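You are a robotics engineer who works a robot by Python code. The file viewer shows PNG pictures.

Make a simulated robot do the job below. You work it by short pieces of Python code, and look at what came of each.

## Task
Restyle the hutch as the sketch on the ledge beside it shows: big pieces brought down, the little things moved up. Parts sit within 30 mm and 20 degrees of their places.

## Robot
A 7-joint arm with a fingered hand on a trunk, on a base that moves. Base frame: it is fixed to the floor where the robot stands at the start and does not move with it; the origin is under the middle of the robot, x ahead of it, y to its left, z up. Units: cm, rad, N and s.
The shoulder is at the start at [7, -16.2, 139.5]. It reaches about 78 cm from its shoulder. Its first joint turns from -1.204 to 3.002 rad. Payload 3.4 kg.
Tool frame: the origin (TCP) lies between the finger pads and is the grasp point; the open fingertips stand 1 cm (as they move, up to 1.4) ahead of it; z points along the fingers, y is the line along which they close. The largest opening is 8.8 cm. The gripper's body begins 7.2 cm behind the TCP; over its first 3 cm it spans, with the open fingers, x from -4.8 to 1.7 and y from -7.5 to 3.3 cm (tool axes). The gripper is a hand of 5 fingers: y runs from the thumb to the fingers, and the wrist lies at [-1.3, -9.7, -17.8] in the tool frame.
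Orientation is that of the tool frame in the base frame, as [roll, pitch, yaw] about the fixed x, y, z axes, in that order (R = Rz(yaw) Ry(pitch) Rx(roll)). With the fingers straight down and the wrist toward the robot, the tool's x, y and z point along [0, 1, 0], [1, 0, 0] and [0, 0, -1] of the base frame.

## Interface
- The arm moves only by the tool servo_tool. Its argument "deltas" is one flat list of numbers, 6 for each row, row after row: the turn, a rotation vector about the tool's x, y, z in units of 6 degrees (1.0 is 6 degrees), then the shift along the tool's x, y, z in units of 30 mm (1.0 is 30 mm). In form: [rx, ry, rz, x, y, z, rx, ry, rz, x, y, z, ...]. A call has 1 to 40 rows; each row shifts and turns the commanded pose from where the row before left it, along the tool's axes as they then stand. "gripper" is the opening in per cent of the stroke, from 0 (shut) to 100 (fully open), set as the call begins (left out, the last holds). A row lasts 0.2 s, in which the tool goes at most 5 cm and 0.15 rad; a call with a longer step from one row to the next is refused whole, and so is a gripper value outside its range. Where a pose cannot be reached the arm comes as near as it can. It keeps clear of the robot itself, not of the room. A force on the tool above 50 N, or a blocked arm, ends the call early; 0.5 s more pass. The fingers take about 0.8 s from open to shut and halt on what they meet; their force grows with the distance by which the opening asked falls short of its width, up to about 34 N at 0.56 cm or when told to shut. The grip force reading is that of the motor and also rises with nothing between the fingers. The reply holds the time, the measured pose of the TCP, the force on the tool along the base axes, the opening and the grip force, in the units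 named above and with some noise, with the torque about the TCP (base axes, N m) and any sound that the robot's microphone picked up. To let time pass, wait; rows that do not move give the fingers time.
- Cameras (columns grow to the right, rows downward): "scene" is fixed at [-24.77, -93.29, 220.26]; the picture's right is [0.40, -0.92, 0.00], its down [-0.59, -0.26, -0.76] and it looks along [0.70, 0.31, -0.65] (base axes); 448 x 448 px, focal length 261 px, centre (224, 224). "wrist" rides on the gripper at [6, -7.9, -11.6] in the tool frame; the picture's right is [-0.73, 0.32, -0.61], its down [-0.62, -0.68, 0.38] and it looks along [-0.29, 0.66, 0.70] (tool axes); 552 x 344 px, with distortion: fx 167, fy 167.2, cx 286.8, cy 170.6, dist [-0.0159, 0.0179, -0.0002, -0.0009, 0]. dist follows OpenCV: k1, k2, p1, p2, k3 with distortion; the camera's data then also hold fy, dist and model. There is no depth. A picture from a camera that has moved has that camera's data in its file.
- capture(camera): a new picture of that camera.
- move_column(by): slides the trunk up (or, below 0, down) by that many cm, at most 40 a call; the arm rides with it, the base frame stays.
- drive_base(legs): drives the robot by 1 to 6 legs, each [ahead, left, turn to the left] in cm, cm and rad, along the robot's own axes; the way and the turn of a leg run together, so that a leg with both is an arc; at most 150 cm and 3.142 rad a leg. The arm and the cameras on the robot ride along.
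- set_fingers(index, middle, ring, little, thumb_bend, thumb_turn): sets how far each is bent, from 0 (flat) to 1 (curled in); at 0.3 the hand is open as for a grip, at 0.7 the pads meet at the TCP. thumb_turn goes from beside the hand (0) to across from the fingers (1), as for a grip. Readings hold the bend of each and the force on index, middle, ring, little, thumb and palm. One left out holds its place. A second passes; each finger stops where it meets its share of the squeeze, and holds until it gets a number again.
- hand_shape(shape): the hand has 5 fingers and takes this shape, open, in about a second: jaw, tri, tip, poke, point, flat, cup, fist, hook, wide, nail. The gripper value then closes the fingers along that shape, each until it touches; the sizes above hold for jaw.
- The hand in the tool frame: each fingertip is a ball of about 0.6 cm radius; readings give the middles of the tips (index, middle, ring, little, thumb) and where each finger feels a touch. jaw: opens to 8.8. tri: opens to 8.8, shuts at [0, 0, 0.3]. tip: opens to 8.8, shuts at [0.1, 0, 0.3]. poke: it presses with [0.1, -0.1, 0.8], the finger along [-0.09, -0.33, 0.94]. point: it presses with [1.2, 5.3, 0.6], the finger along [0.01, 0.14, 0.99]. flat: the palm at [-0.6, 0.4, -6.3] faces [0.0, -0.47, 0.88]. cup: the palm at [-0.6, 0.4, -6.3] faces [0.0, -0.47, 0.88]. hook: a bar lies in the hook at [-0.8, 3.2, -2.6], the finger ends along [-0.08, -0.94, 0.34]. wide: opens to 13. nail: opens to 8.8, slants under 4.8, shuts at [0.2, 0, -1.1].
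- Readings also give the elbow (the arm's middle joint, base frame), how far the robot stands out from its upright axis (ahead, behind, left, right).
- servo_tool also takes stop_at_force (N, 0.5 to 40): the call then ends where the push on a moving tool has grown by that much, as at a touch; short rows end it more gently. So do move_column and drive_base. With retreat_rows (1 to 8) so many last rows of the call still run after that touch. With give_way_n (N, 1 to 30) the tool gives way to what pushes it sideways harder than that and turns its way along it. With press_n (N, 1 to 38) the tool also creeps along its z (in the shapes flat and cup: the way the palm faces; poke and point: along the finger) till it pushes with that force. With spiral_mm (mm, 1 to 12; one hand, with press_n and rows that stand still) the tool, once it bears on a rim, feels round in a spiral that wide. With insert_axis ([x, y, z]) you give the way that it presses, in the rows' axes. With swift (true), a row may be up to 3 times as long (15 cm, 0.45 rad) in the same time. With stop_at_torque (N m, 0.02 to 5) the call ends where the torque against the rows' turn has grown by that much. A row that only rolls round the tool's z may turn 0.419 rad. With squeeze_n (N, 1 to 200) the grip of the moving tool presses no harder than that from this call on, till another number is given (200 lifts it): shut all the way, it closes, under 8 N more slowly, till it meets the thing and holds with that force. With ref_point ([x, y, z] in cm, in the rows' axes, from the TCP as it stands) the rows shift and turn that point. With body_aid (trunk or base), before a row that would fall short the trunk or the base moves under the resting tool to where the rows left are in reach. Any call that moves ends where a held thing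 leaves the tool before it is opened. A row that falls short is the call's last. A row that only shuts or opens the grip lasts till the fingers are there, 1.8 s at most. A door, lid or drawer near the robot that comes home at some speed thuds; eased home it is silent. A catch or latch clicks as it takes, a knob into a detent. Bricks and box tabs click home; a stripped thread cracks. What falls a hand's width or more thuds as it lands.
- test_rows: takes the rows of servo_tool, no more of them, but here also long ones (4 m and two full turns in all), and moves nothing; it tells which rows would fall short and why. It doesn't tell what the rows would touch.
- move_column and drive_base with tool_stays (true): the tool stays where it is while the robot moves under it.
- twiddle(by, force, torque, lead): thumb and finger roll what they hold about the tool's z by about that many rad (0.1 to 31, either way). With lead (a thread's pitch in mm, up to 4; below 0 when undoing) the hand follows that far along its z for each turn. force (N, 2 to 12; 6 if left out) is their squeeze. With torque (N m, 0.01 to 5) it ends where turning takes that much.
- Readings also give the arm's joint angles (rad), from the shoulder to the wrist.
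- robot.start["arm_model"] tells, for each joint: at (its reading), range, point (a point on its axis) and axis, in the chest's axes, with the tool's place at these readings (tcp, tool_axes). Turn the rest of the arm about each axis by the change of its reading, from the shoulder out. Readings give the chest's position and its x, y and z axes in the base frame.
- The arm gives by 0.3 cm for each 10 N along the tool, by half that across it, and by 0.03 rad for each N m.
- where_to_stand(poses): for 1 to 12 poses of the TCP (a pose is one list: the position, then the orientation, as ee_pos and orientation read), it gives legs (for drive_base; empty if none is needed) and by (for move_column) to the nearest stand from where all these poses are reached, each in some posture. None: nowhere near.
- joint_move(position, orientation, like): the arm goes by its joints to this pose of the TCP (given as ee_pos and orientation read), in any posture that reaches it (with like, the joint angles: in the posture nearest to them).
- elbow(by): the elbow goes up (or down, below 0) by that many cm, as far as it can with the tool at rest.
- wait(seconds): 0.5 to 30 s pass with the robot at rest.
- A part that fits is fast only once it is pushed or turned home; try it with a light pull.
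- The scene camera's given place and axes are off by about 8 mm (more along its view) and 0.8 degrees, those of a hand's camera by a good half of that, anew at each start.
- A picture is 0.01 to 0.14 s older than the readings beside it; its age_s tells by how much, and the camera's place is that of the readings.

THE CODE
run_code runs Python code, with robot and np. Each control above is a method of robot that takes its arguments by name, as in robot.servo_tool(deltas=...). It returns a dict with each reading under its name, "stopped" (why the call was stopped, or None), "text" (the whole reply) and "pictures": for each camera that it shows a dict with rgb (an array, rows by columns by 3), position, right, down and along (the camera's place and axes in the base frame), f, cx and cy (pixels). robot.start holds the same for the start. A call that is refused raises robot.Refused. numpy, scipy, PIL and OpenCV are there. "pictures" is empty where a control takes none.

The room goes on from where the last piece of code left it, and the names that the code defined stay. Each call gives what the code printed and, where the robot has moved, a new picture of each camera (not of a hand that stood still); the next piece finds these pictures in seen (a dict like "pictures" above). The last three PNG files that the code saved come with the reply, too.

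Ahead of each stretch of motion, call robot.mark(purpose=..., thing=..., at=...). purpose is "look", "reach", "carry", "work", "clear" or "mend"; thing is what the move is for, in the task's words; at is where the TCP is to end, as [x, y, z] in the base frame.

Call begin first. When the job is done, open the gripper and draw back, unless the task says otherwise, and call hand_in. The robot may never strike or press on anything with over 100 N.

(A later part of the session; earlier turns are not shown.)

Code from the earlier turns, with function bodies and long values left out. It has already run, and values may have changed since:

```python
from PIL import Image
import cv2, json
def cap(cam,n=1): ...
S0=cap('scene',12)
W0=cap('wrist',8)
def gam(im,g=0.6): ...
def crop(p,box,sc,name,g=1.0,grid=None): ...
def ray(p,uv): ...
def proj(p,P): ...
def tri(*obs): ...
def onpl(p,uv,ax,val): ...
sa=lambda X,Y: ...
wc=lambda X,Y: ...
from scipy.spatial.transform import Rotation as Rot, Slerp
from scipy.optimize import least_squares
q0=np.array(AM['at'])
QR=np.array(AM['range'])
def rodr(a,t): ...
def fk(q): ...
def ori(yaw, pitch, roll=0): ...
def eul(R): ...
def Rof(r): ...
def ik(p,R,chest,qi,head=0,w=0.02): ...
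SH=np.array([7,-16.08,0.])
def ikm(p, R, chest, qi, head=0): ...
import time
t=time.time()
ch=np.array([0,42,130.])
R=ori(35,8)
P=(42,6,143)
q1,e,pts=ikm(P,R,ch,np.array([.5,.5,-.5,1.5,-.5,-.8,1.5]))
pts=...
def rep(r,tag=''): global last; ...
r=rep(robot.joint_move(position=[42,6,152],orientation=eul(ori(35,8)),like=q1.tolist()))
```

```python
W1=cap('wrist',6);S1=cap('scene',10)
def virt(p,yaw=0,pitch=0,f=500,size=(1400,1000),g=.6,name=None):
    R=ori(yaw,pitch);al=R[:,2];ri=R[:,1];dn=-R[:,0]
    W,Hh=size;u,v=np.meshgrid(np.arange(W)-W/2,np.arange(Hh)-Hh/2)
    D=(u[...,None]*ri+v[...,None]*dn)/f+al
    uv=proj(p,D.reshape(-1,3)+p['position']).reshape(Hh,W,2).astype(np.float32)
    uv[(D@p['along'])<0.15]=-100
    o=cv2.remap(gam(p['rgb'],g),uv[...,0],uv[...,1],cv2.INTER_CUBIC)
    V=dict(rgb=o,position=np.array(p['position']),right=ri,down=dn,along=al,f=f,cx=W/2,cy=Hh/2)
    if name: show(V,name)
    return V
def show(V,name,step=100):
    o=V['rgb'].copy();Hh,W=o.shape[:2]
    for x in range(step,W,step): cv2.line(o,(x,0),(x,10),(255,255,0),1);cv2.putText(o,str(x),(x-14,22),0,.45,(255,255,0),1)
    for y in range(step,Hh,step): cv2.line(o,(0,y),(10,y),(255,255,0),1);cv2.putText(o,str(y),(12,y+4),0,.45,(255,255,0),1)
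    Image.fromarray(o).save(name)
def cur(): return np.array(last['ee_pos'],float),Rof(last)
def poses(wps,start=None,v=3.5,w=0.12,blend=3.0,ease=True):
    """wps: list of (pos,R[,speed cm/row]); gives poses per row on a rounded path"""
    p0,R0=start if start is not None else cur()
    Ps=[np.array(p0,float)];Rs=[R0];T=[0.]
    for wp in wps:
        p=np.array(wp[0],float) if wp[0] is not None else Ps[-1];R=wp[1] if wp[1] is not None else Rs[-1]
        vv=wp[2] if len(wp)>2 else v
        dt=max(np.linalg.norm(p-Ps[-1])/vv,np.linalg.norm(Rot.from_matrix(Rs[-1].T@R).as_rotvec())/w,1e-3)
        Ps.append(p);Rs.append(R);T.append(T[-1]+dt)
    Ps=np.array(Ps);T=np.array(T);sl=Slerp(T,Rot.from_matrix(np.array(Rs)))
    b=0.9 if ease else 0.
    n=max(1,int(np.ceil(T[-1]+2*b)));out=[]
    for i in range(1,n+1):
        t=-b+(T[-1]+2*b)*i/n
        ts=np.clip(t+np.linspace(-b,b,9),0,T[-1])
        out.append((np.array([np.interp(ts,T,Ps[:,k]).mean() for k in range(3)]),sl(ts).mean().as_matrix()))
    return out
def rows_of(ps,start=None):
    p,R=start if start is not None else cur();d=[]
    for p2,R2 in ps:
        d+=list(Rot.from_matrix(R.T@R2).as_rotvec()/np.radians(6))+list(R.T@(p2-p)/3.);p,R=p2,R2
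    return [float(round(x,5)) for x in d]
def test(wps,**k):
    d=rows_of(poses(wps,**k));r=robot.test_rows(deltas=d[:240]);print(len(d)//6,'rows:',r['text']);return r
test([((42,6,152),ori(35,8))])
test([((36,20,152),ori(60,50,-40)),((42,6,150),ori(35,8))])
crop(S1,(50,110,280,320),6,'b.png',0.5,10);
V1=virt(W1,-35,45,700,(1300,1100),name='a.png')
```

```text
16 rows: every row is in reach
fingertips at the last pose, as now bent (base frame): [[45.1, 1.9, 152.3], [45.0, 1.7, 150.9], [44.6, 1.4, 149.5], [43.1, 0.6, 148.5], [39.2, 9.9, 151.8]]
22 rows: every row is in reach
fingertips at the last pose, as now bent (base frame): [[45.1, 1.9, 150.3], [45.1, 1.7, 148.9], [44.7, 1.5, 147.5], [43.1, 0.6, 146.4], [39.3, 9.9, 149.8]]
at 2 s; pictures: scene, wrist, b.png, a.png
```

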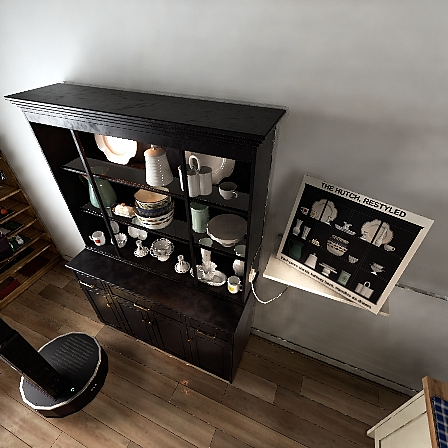

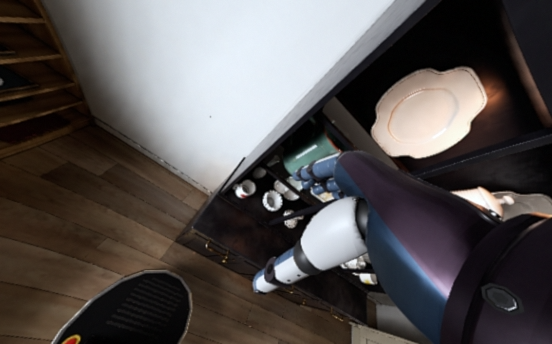

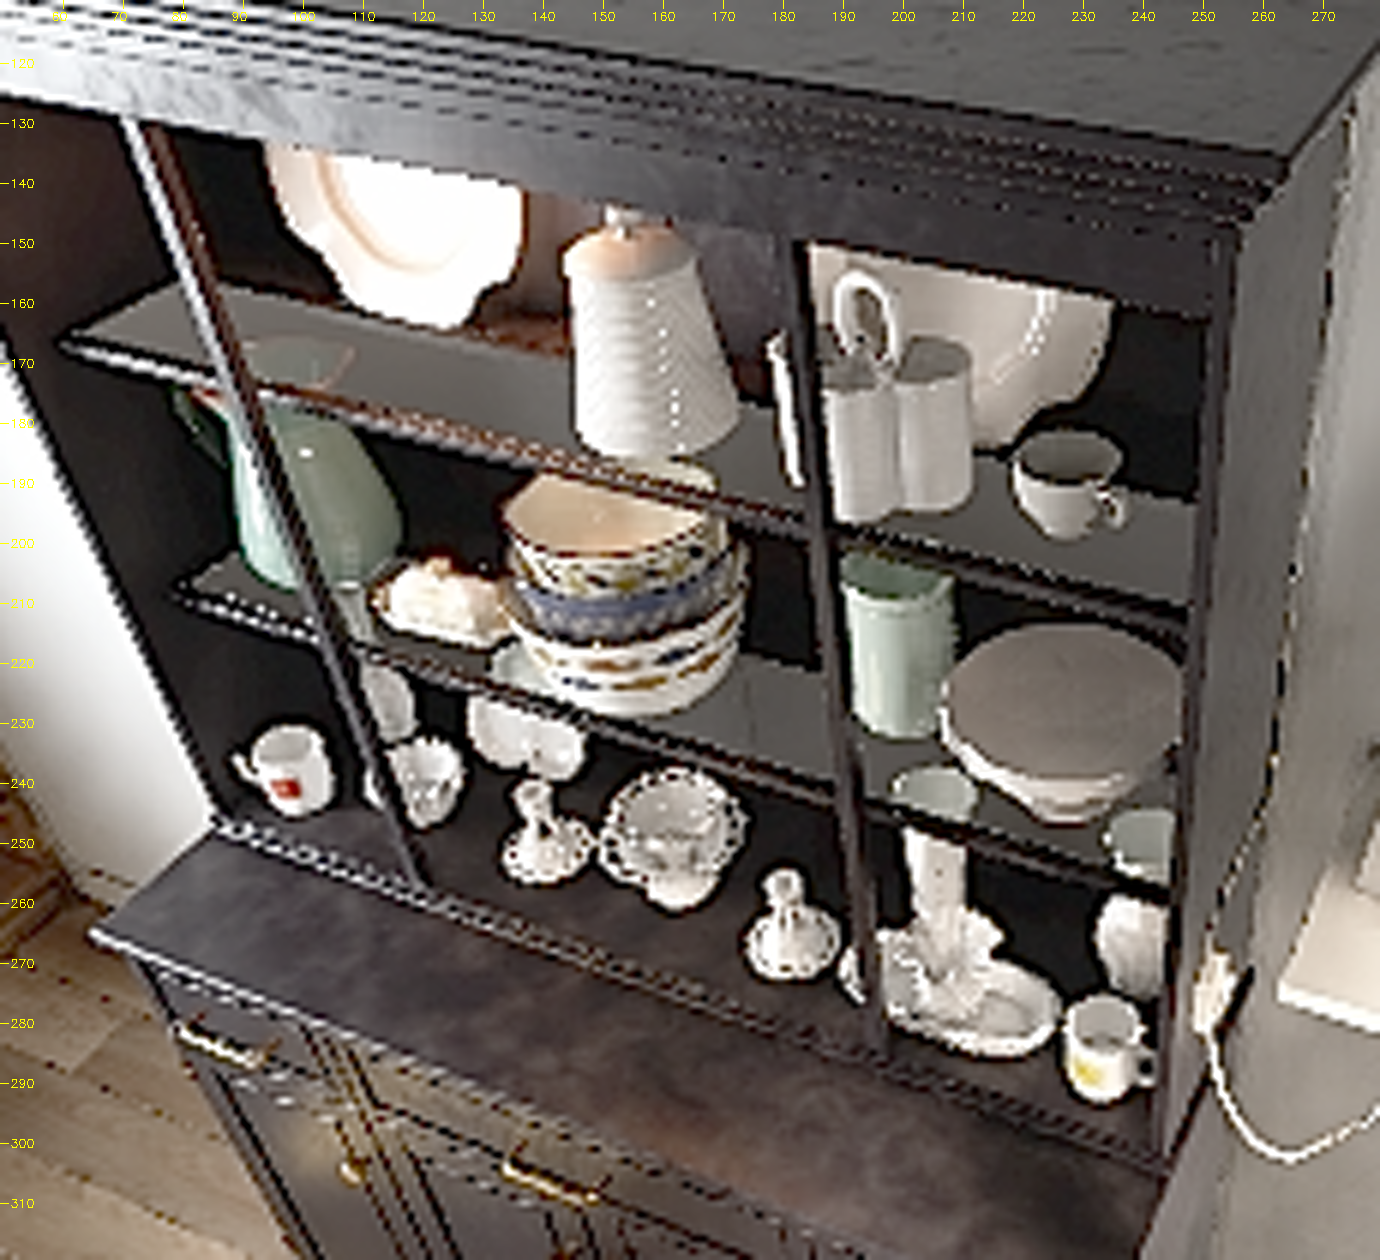

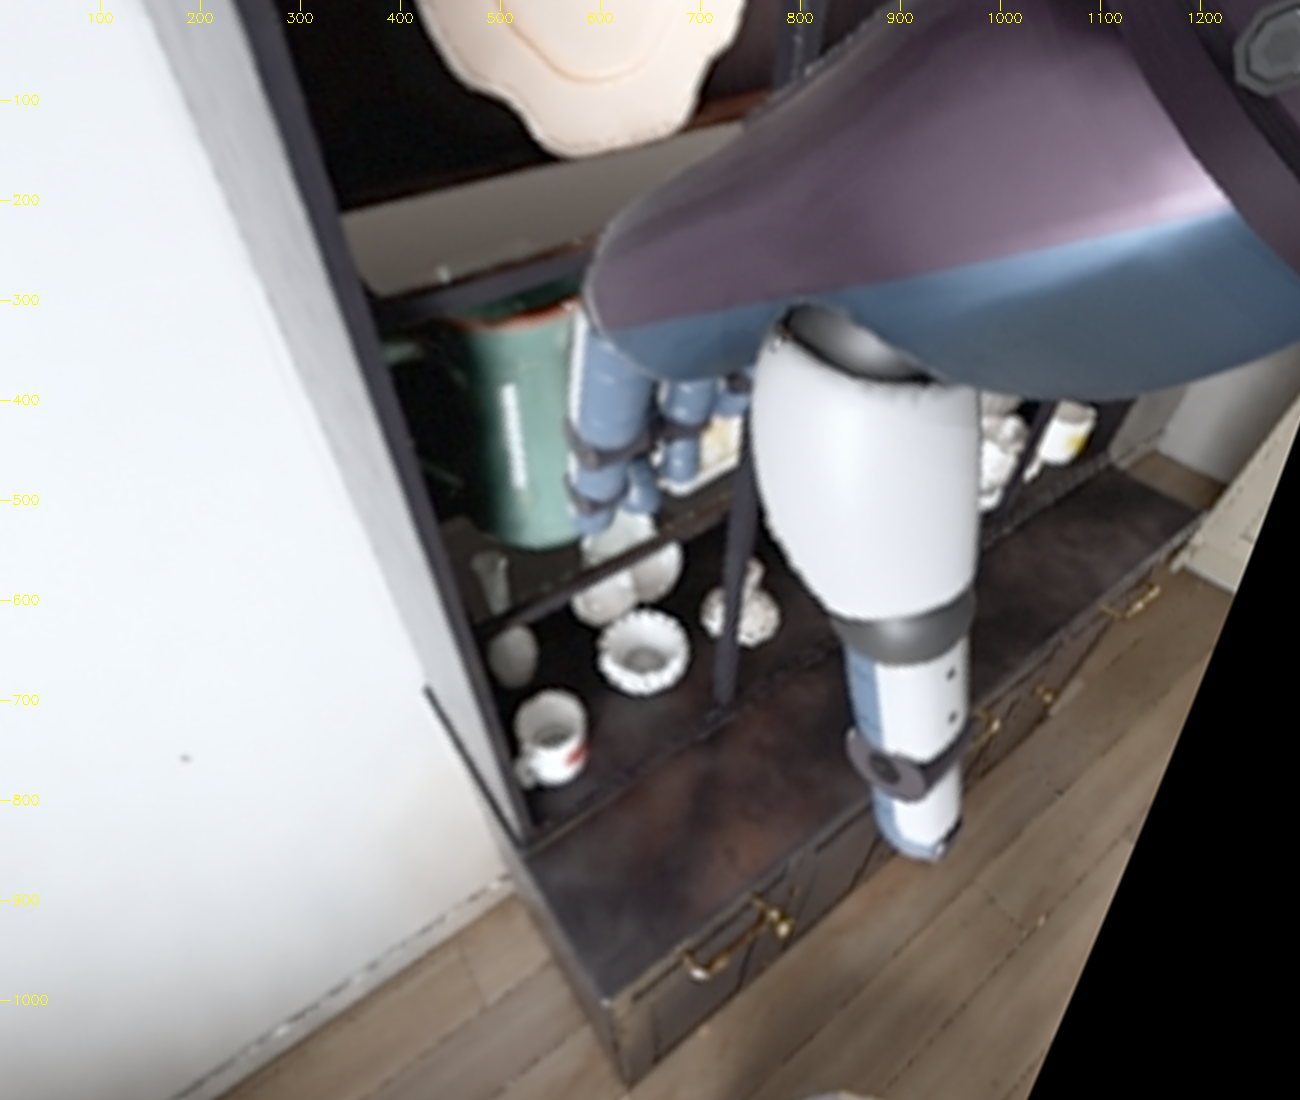

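```python
def go(wps,tag='',gripper=None,check=True,v=3.5,w=0.12,ease=True,hold=0,**kw):
    ps=poses(wps,v=v,w=w,ease=ease);ps+=[ps[-1]]*hold
    d=rows_of(ps)
    assert len(d)<=240,len(d)//6
    if check:
        t=robot.test_rows(deltas=d)['text']
        if not t.startswith('every row is in reach'):
            print('NOT RUN:',t);raise RuntimeError('unreachable')
    if gripper is not None: kw['gripper']=gripper
    r=rep(robot.servo_tool(deltas=d,**kw),tag)
    e=np.array(r['ee_pos'])-ps[-1][0];a=np.degrees(np.linalg.norm(Rot.from_matrix(ps[-1][1].T@Rof(r)).as_rotvec()))
    if np.linalg.norm(e)>.4 or a>1.5: print('  off by',e,round(a,1))
    return r
robot.mark(purpose='reach',thing='left candlestick',at=[42,6,152])
r=go([((42,6,152),ori(35,8))])
print(r['text'])
W2=cap('wrist',6)
V2=virt(W2,0,15,450,(1500,1200),name='a.png')
```

```text
t 7.0 pos [41.9, 5.54, 152.0] F [0.1, 0.1, -0.2] M [-0.02, 0.0, 0.02] gap 8.78 ff [0.0, 0.0, 0.0, 0.0, 0.0, 0.0] q [2.541, 1.822, -1.756, 2.239, -1.958, 1.002, -1.117] elb [4.07, -4.35, 135.37] base [0.15, 42.79, -0.003] chz 139.47  
  off by [-0.1  -0.46  0.  ] 0.4
clock: 7.0
ee_pos: [41.9, 5.54, 152.0]
orientation: [-3.119, -1.437, 0.587]
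force: [0.1, 0.1, -0.2]
moment: [-0.02, 0.0, 0.02]
finger_gap: 8.78
gripper_force: 0.0
shape: jaw
bend: [0.3, 0.3, 0.3, 0.3, 0.3, 0.97]
finger forces: [0.0, 0.0, 0.0, 0.0, 0.0, 0.0]
fingertips: [[0.49, 4.99, 0.21], [-0.89, 4.97, 0.29], [-2.26, 4.93, -0.03], [-3.58, 4.82, -1.56], [-0.02, -4.99, 0.1]]
joint angles: [2.541, 1.822, -1.756, 2.239, -1.958, 1.002, -1.117]
elbow: [4.07, -4.35, 135.37]
joints allow a turn about the tool's z of: [0.698, -0.873]
trunk travel left (down, up): [-88.1, 5.9]
robot x, y, heading: [0.15, 42.79, -0.003]
stands out: [46.0, 26.1, 26.1, 53.3]
chest position: [0.07, 42.27, 139.47]
chest axes: [[1.0, -0.0058, 0.0002], [0.0058, 1.0, 0.0024], [-0.0002, -0.0024, 1.0]]
at 7 s; pictures: scene, wrist, a.png
```

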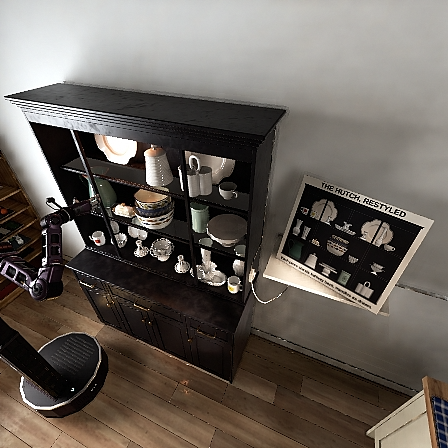

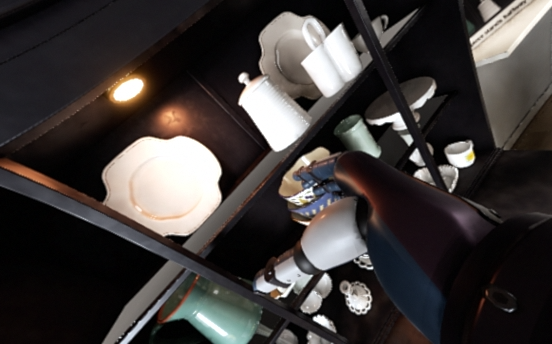

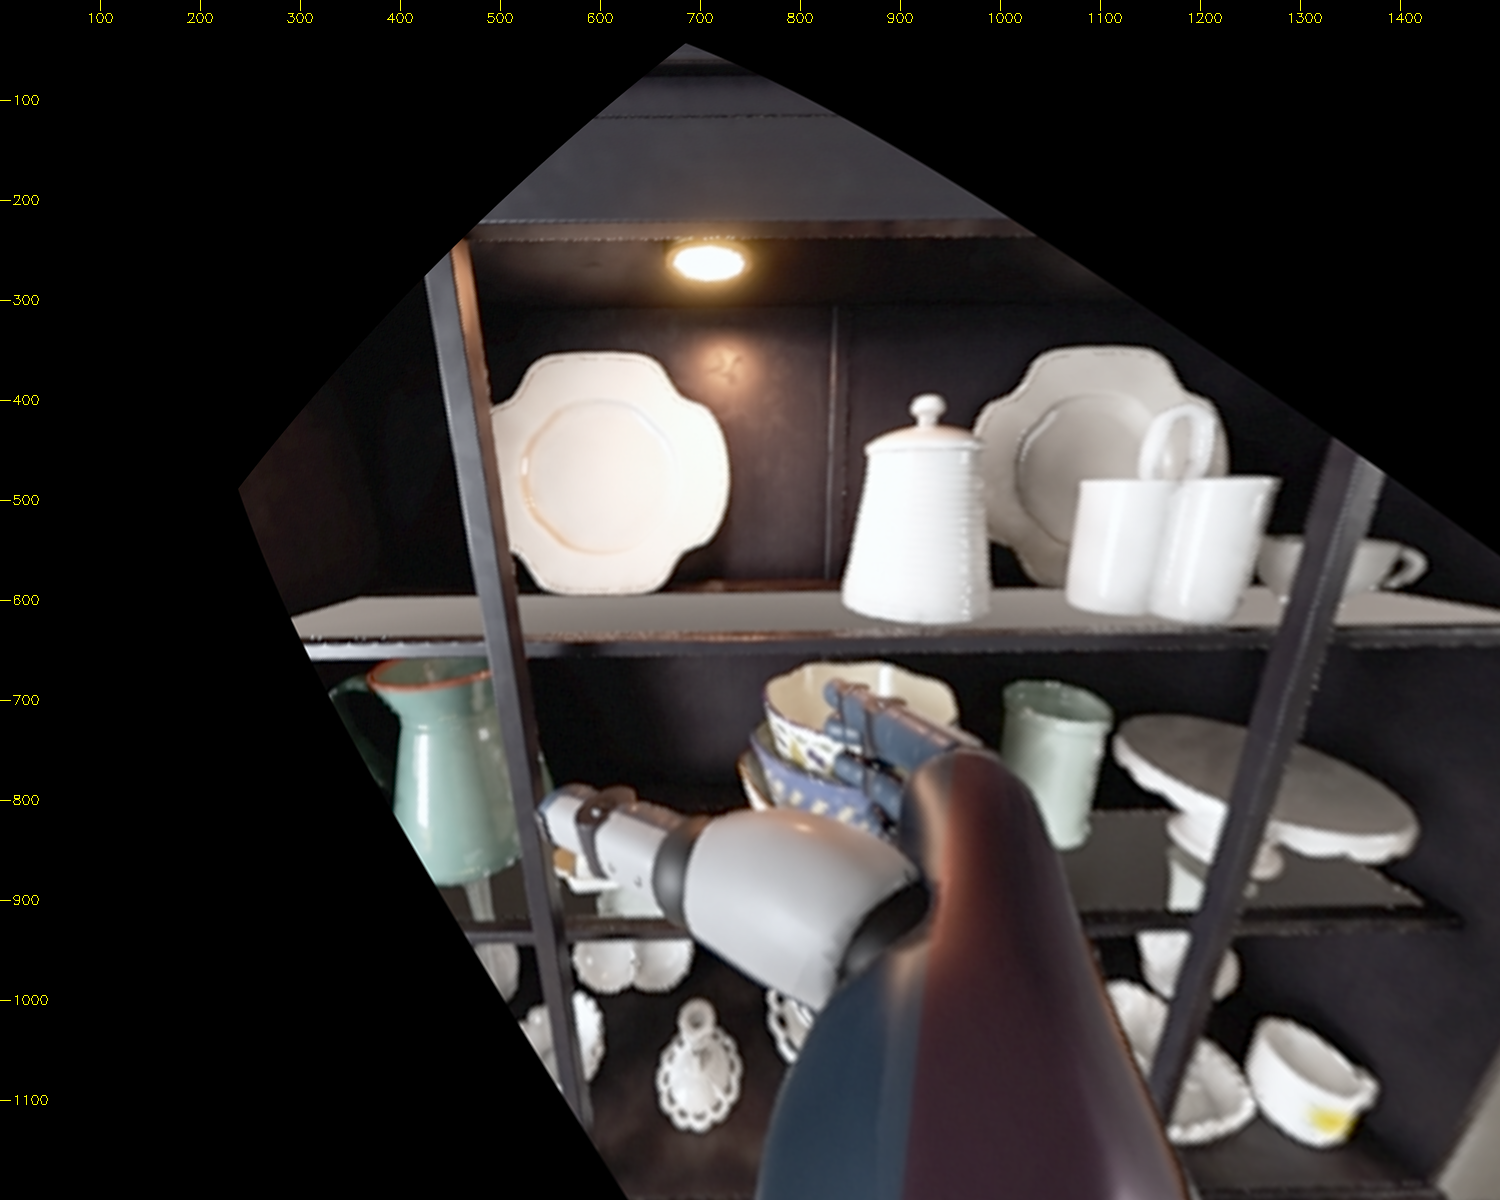

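```python
robot.mark(purpose='reach',thing='left candlestick',at=[42,6,130])
r=rep(robot.move_column(by=-22))
W3=cap('wrist',6)
V3=virt(W3,0,15,450,(1500,1200),name='a.png')
test([((46,7,104),ori(35,10))])
test([((46,7,104),ori(35,10)),((69,11,96),ori(35,20))])
```

```text
t 10.1 pos [41.95, 5.61, 129.86] F [-0.1, 0.4, -0.5] M [-0.01, 0.01, 0.01] gap 8.78 ff [0.1, 0.1, 0.0, 0.0, 0.1, 0.1] q [2.534, 1.817, -1.749, 2.234, -1.957, 1.002, -1.115] elb [4.64, -4.46, 113.12] base [0.15, 42.79, -0.003] chz 117.44  
10 rows: every row is in reach
fingertips at the last pose, as now bent (base frame): [[49.0, 3.1, 104.4], [48.9, 2.9, 103.0], [48.5, 2.6, 101.7], [46.9, 1.7, 100.7], [43.1, 11.1, 103.9]]
17 rows: would fall short: row 9, 10, 11, 12, 13, 14, 15, 16, 17 (row 9: joint 1, 2, 3 at its end (1 is at the shoulder); short by 0.8 cm and 0.0 rad; another posture of the arm reaches the last pose; with body_aid the robot looks for a place from which the rows are in reach)
fingertips at the last pose, as now bent (base frame): [[72.0, 7.1, 96.3], [71.7, 6.8, 95.0], [71.1, 6.4, 93.8], [69.4, 5.4, 93.1], [66.1, 15.1, 95.9]]
at 10 s; pictures: scene, wrist, a.png
```

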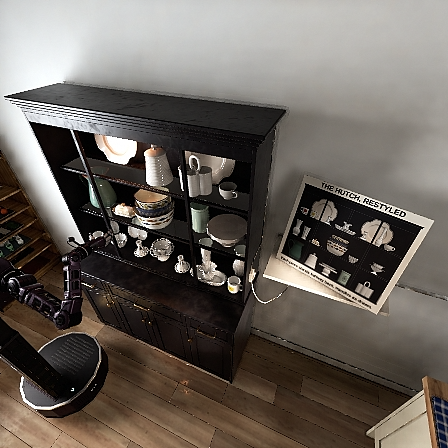

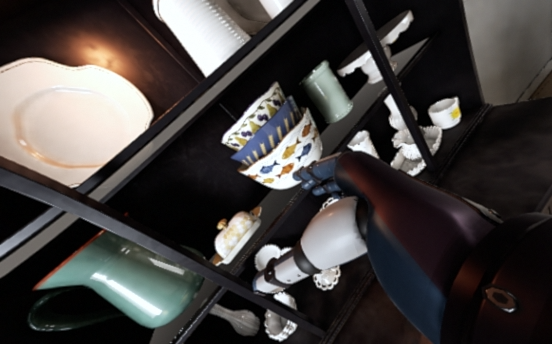

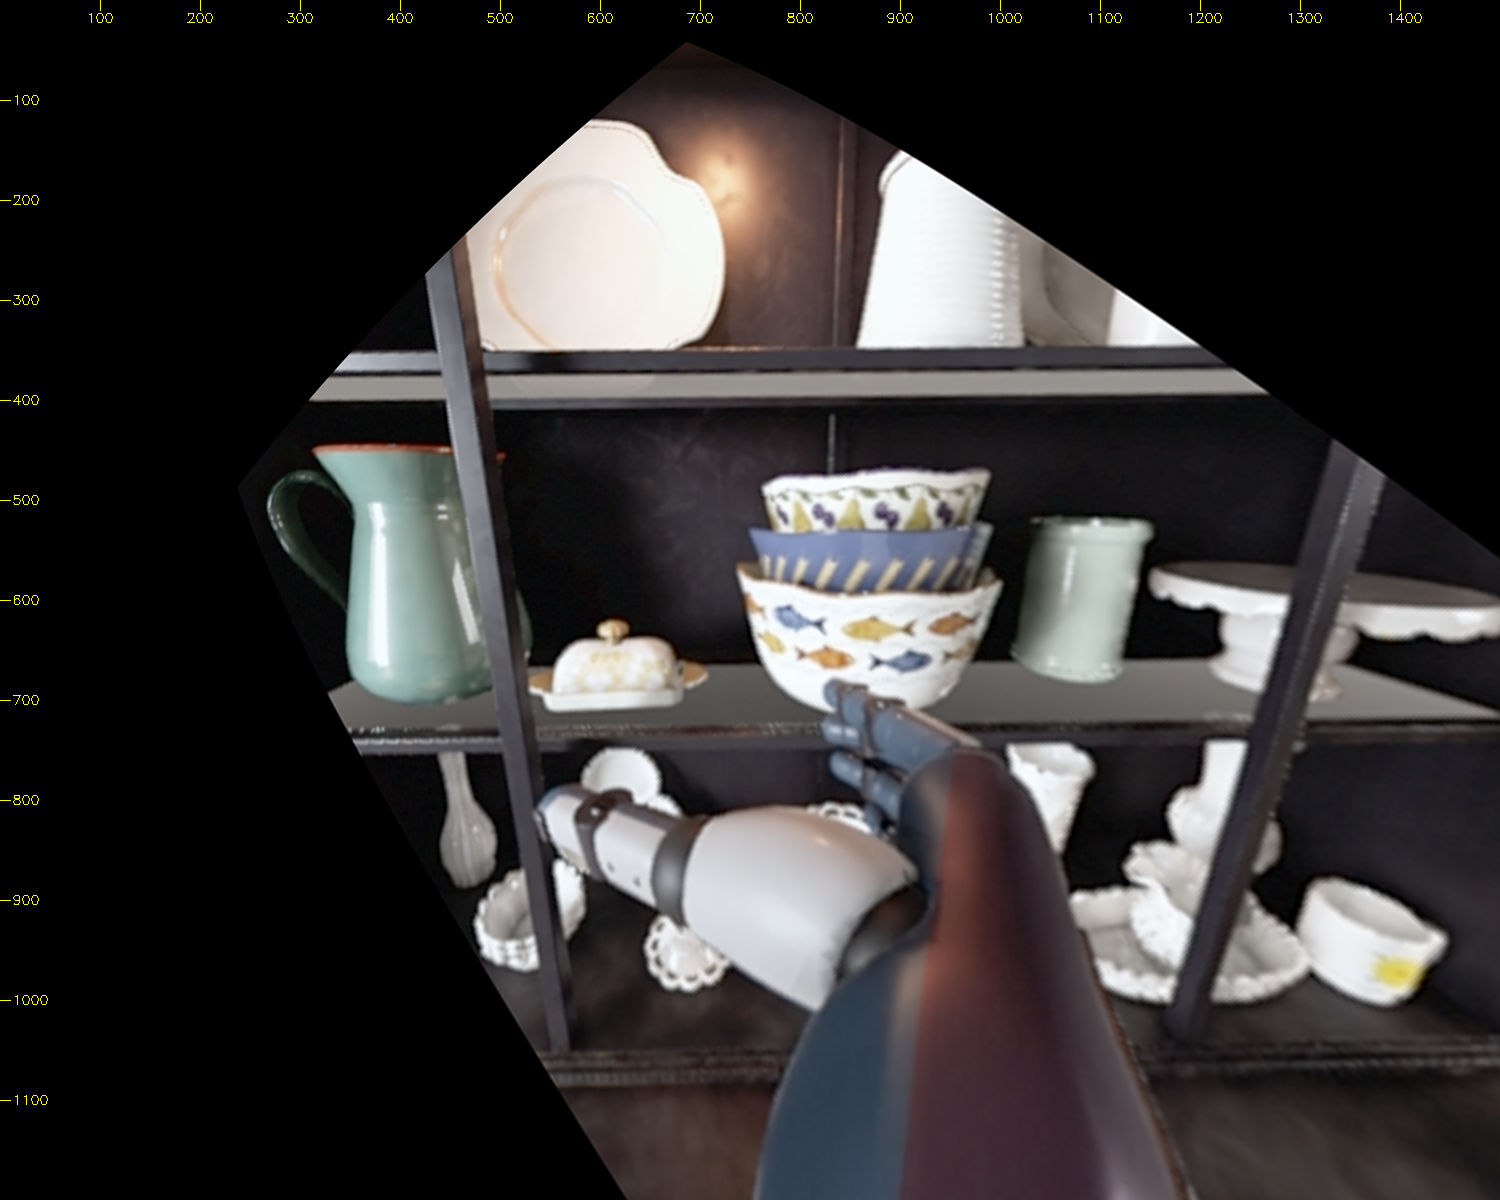

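```python
ch=np.array(last['chest position']);qc=np.array(last['joint angles'])
P=(46,7,106);R=ori(35,8)
rng=np.random.default_rng(0);sols=[]
for qi in ([0,.8,.5,1.9,0,-.8,2],[0,.8,.5,1.9,2.5,.8,-1],[0,1.2,1,1.9,-2.5,.8,-1],[1.5,1.2,-.6,2,-2,.8,-1],[1,1.2,0,2,1,-.8,2]):
    q,e,pts=ik(P,R,ch,np.array(qi,float),w=.05)
    tr=np.array([fk(qc+(q-qc)*s)[0]+ch for s in np.linspace(0,1,21)])
    print(q,round(e,2),'elbow',pts[3],'tcp range',tr.min(0),tr.max(0))
```

```text
[-0.48  0.89  0.55  2.24  0.49 -0.52  2.03] 0.0 elbow [  0.82   1.31 100.12] tcp range [ 42.24   6.01 106.  ] [ 50.05  27.58 132.09]
[-0.99  1.23  0.72  2.24  2.84  0.46 -0.06] 0.0 elbow [  1.23  -3.52 111.03] tcp range [ 35.56   6.01 106.  ] [ 48.49  28.55 131.25]
[-0.44  0.85  0.56  2.24 -2.59  0.54 -1.19] 0.0 elbow [ 1.04  1.98 99.11] tcp range [ 42.24   6.01 106.  ] [ 51.84  22.96 130.63]
[ 2.51  2.13 -2.55  2.24 -2.84  0.45 -0.82] 0.48 elbow [  0.11  -0.77 103.91] tcp range [ 42.24   2.84 106.22] [ 46.3    6.8  130.05]
[ 2.23  1.94 -2.46  2.24 -0.22 -0.45  2.98] 0.0 elbow [  0.98  -3.22 109.94] tcp range [ 42.24   6.01 106.  ] [ 46.27  11.5  130.05]
at 10 s; pictures: none, as the robot has not moved
```

```python
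def dev(qa,qb):
    tr=np.array([fk(qa+(qb-qa)*s)[0]+ch for s in np.linspace(0,1,21)])
    a,b=tr[0],tr[-1];t=np.clip((tr-a)@(b-a)/((b-a)@(b-a)),0,1)
    return np.linalg.norm(tr-a-t[:,None]*(b-a),axis=1).max(),tr
for P,R in [((44,6,105),ori(35,8)),((44,2,104),ori(40,8)),((44,6,104),ori(35,20))]:
  for j2 in (.7,.9,1.1,1.25,1.4):
    def f(q):
        a,B,_=fk(q);return np.r_[a+ch-P,30*Rot.from_matrix(B.T@R).as_rotvec(),10*(q[1]-j2)]
    s=least_squares(f,[-.5,j2,.6,2.2,.6,-.5,2.],bounds=(QR[:,0]+.02,QR[:,1]-.02));q=s.x
    d,tr=dev(qc,q);print(P,q,round(s.cost,3),'dev',round(d,1),tr.max(0),tr.min(0))
```

```text
(44, 6, 105) [-0.44  0.7   0.65  2.24  0.79 -0.58  1.62] 0.0 dev 24.2 [ 50.18  29.68 134.89] [ 42.24   6.   105.  ]
(44, 6, 105) [-0.65  0.9   0.64  2.24  0.44 -0.41  2.12] 0.0 dev 22.0 [ 48.9   27.71 130.85] [ 42.24   6.   105.  ]
(44, 6, 105) [-0.94  1.1   0.71  2.24 -0.19 -0.37  2.9 ] 0.0 dev 19.1 [ 48.21  24.38 130.22] [ 42.24   6.   105.  ]
(44, 6, 105) [-1.01  1.15  0.75  2.24 -0.24 -0.39  2.98] 0.669 dev 18.4 [ 48.31  23.66 130.2 ] [ 42.24   6.01 105.18]
(44, 6, 105) [-1.03  1.17  0.78  2.24 -0.22 -0.41  2.98] 3.141 dev 17.9 [ 48.32  23.3  130.19] [ 42.24   6.01 105.36]
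(44, 2, 104) [-0.39  0.7   0.74  2.03  1.32 -0.59  1.09] 0.0 dev 22.5 [ 53.12  26.88 138.91] [ 42.08   2.   104.  ]
(44, 2, 104) [-0.64  0.9   0.71  2.03  1.29 -0.3   1.27] 0.0 dev 20.1 [ 51.55  25.72 132.25] [ 42.24   2.   104.  ]
(44, 2, 104) [-0.97  1.1   0.77  2.03 -0.23 -0.06  2.95] 0.0 dev 18.2 [ 49.97  20.98 130.11] [ 42.24   2.   104.  ]
(44, 2, 104) [-1.01  1.13  0.8   2.03 -0.24 -0.07  2.98] 0.904 dev 17.7 [ 50.01  20.46 130.09] [ 42.24   2.   104.2 ]
(44, 2, 104) [-1.03  1.15  0.82  2.02 -0.22 -0.08  2.98] 3.659 dev 17.3 [ 49.98  20.06 130.07] [ 42.24   2.   104.38]
(44, 6, 104) [-0.33  0.7   0.68  2.28  0.81 -0.88  1.49] 0.0 dev 24.3 [ 51.11  28.68 139.07] [ 41.19   6.   104.  ]
(44, 6, 104) [-0.56  0.9   0.67  2.28  0.67 -0.69  1.8 ] 0.0 dev 21.4 [ 50.19  27.07 133.66] [ 42.24   6.   104.  ]
(44, 6, 104) [-0.89  1.1   0.77  2.28  0.38 -0.53  2.26] 0.0 dev 19.4 [ 48.85  24.93 130.51] [ 42.24   6.   104.  ]
(44, 6, 104) [-1.13  1.2   0.9   2.27  0.14 -0.49  2.59] 0.143 dev 18.1 [ 48.27  23.48 130.13] [ 42.24   6.01 103.97]
(44, 6, 104) [-1.13  1.23  0.89  2.27  0.11 -0.51  2.63] 1.786 dev 17.6 [ 48.5   23.   130.12] [ 42.24   6.01 103.89]
at 10 s; pictures: none, as the robot has not moved
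```

```python
robot.mark(purpose='reach',thing='left candlestick',at=[44,6,104])
r=rep(robot.joint_move(position=[44,6,104],orientation=eul(ori(35,20)),like=[-0.98,1.15,0.82,2.28,0.28,-0.5,2.4]))
W4=cap('wrist',6)
V4=virt(W4,0,15,600,(1600,1100),name='a.png')
```

```text
t 16.2 pos [43.95, 6.15, 103.89] F [0.2, -0.4, 0.3] M [0.01, 0.01, 0.0] gap 8.78 ff [0.1, 0.1, 0.0, 0.0, 0.0, 0.0] q [0.876, 1.841, -1.379, 2.279, 2.693, 0.557, 0.25] elb [2.88, -4.13, 121.55] base [0.15, 42.79, -0.003] chz 117.52
at 16 s; pictures: scene, wrist, a.png
```

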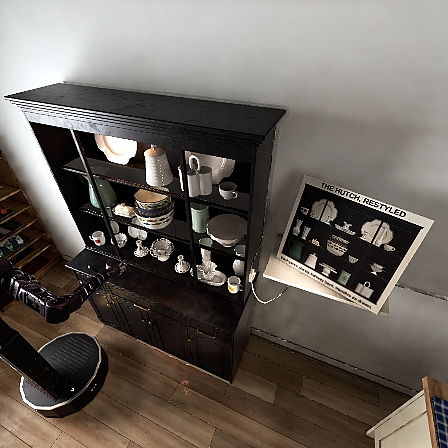

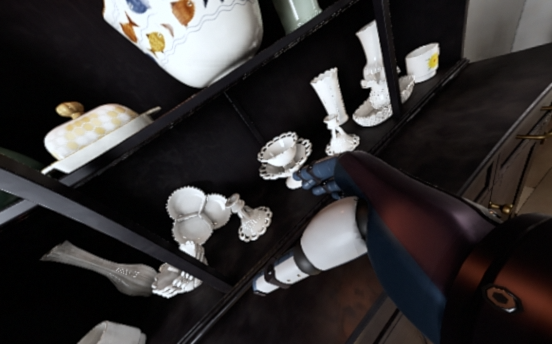

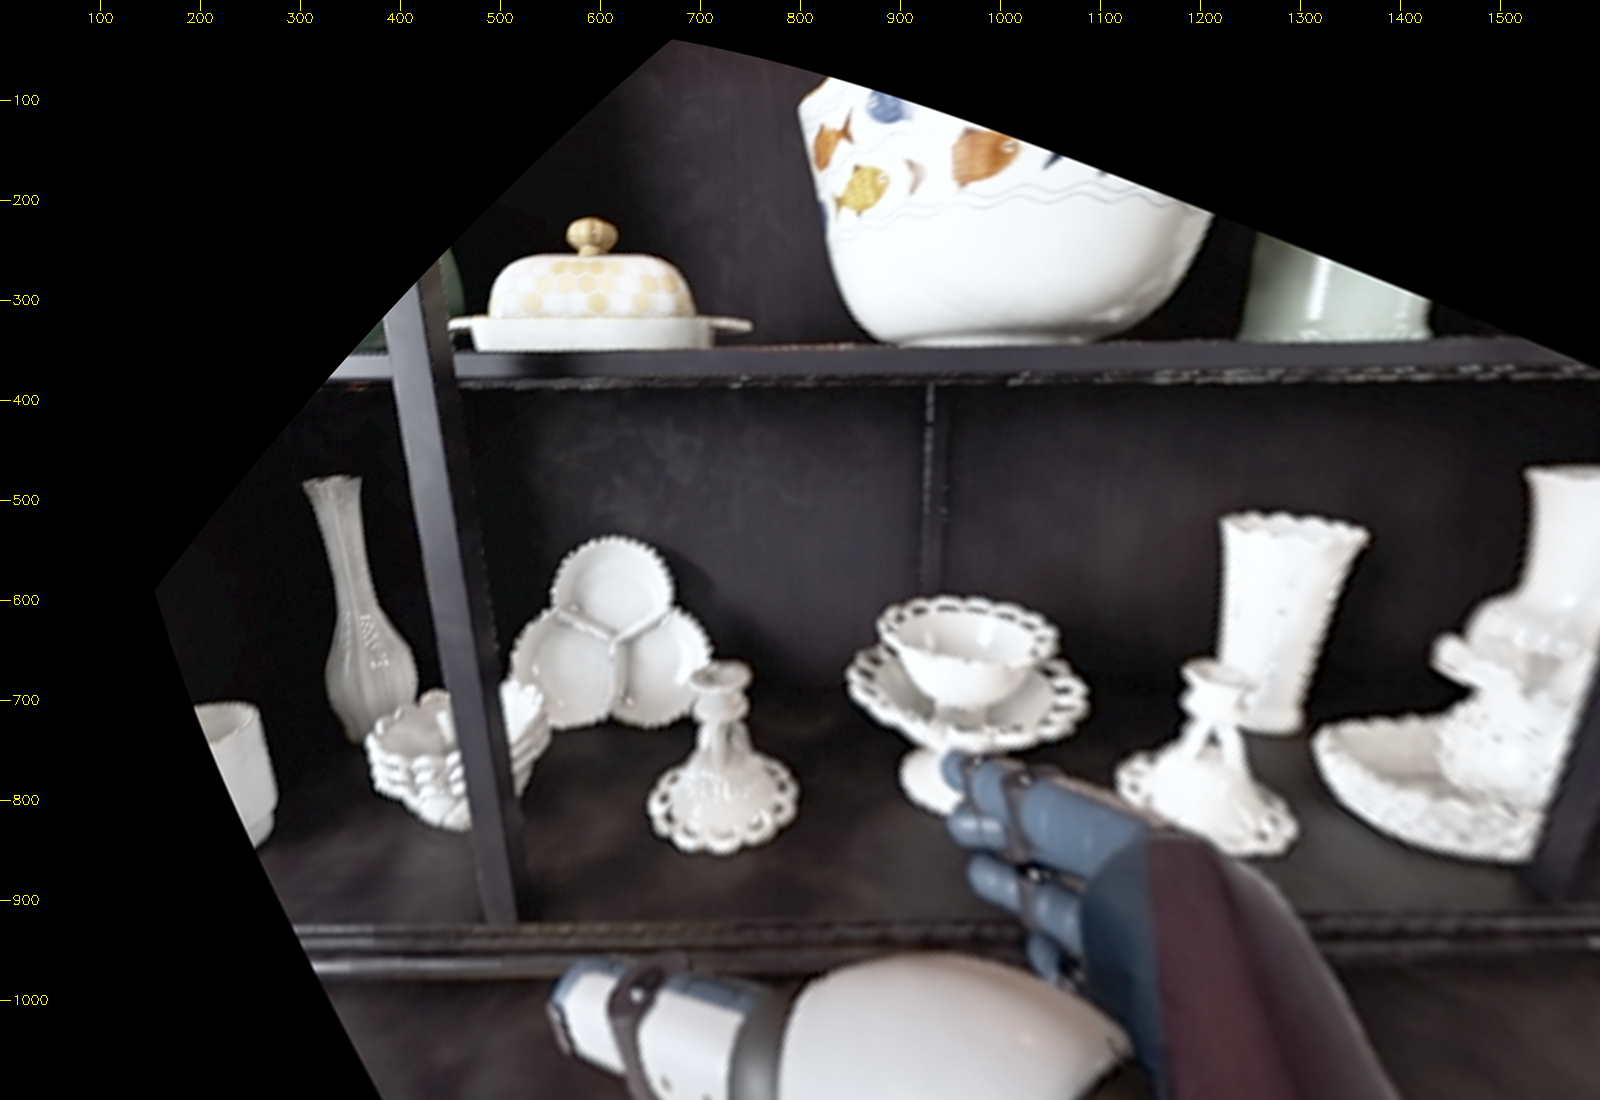

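```python
def tri2(*obs):
    # lines along y: intersect in x-z
    A=np.zeros((2,2));b=np.zeros(2)
    for p,uv in obs:
        o,d=ray(p,uv);o=o[[0,2]];d=d[[0,2]]/np.linalg.norm(d[[0,2]]);M=np.eye(2)-np.outer(d,d);A+=M;b+=M@o
    return np.linalg.solve(A,b).round(2)
for V in (V2,V3,V4): print(V['position'])
print('top shelf front top',tri2((V2,(750,635)),(V3,(750,349))),'bot',tri2((V2,(750,654)),(V3,(750,370))))
print('mid shelf front top',tri2((V3,(750,726)),(V4,(700,349))),'bot',tri2((V3,(750,746)),(V4,(700,375))))
print('post foot',tri((V3,(560,1052)),(V4,(505,922))))
print('butter knob',tri((V3,(613,629)),(V4,(592,236))),tri((V3,(613,629)),(V4,(592,236)),(S0,sa(493,540)),(W0,wc(592,366))))
print('candle top',tri((V2,(697,1017)),(V4,(721,677))),tri((V2,(697,1017)),(V4,(721,677)),(S0,sa(556,687)),(W0,wc(537,505))))
print('candle2 top',tri((V4,(1220,675)),(S0,sa(721,748)),(W0,wc(685,624))))
print('jar knob',tri((V2,(928,406)),(W0,wc(1143,305))))
S4=cap('scene',8)
A=virt(W2,-5,10,900,(1600,1000),g=.8,name='a.png')
B=virt(W3,0,20,750,(1700,1000),g=.9,name='b.png')
C=virt(W4,-30,22,900,(1400,800),g=1.3,name='c.png')
```

```text
[ 28.62   5.85 159.35]
[ 28.78   5.98 137.51]
[ 32.3    7.43 113.71]
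top shelf front top [ 64.77 146.59] bot [ 64.2  145.09]
mid shelf front top [ 65.51 115.75] bot [ 64.38 114.42]
post foot (array([58.76, 23.74, 85.46]), [0.14, 0.14])
butter knob (array([ 72.51,  20.05, 122.71]), [0.04, 0.04]) (array([ 72.47,  19.37, 122.89]), [0.6, 0.7, 0.13, 1.21])
candle top (array([69.08, 12.58, 95.02]), [0.16, 0.16]) (array([69.5 , 12.09, 95.36]), [0.6, 0.84, 0.62, 1.09])
candle2 top (array([ 68.98, -21.49,  95.68]), [0.86, 0.36, 1.02])
jar knob (array([ 72.36, -10.83, 166.59]), [0.99, 0.99])
at 16 s; pictures: a.png, b.png, c.png
```

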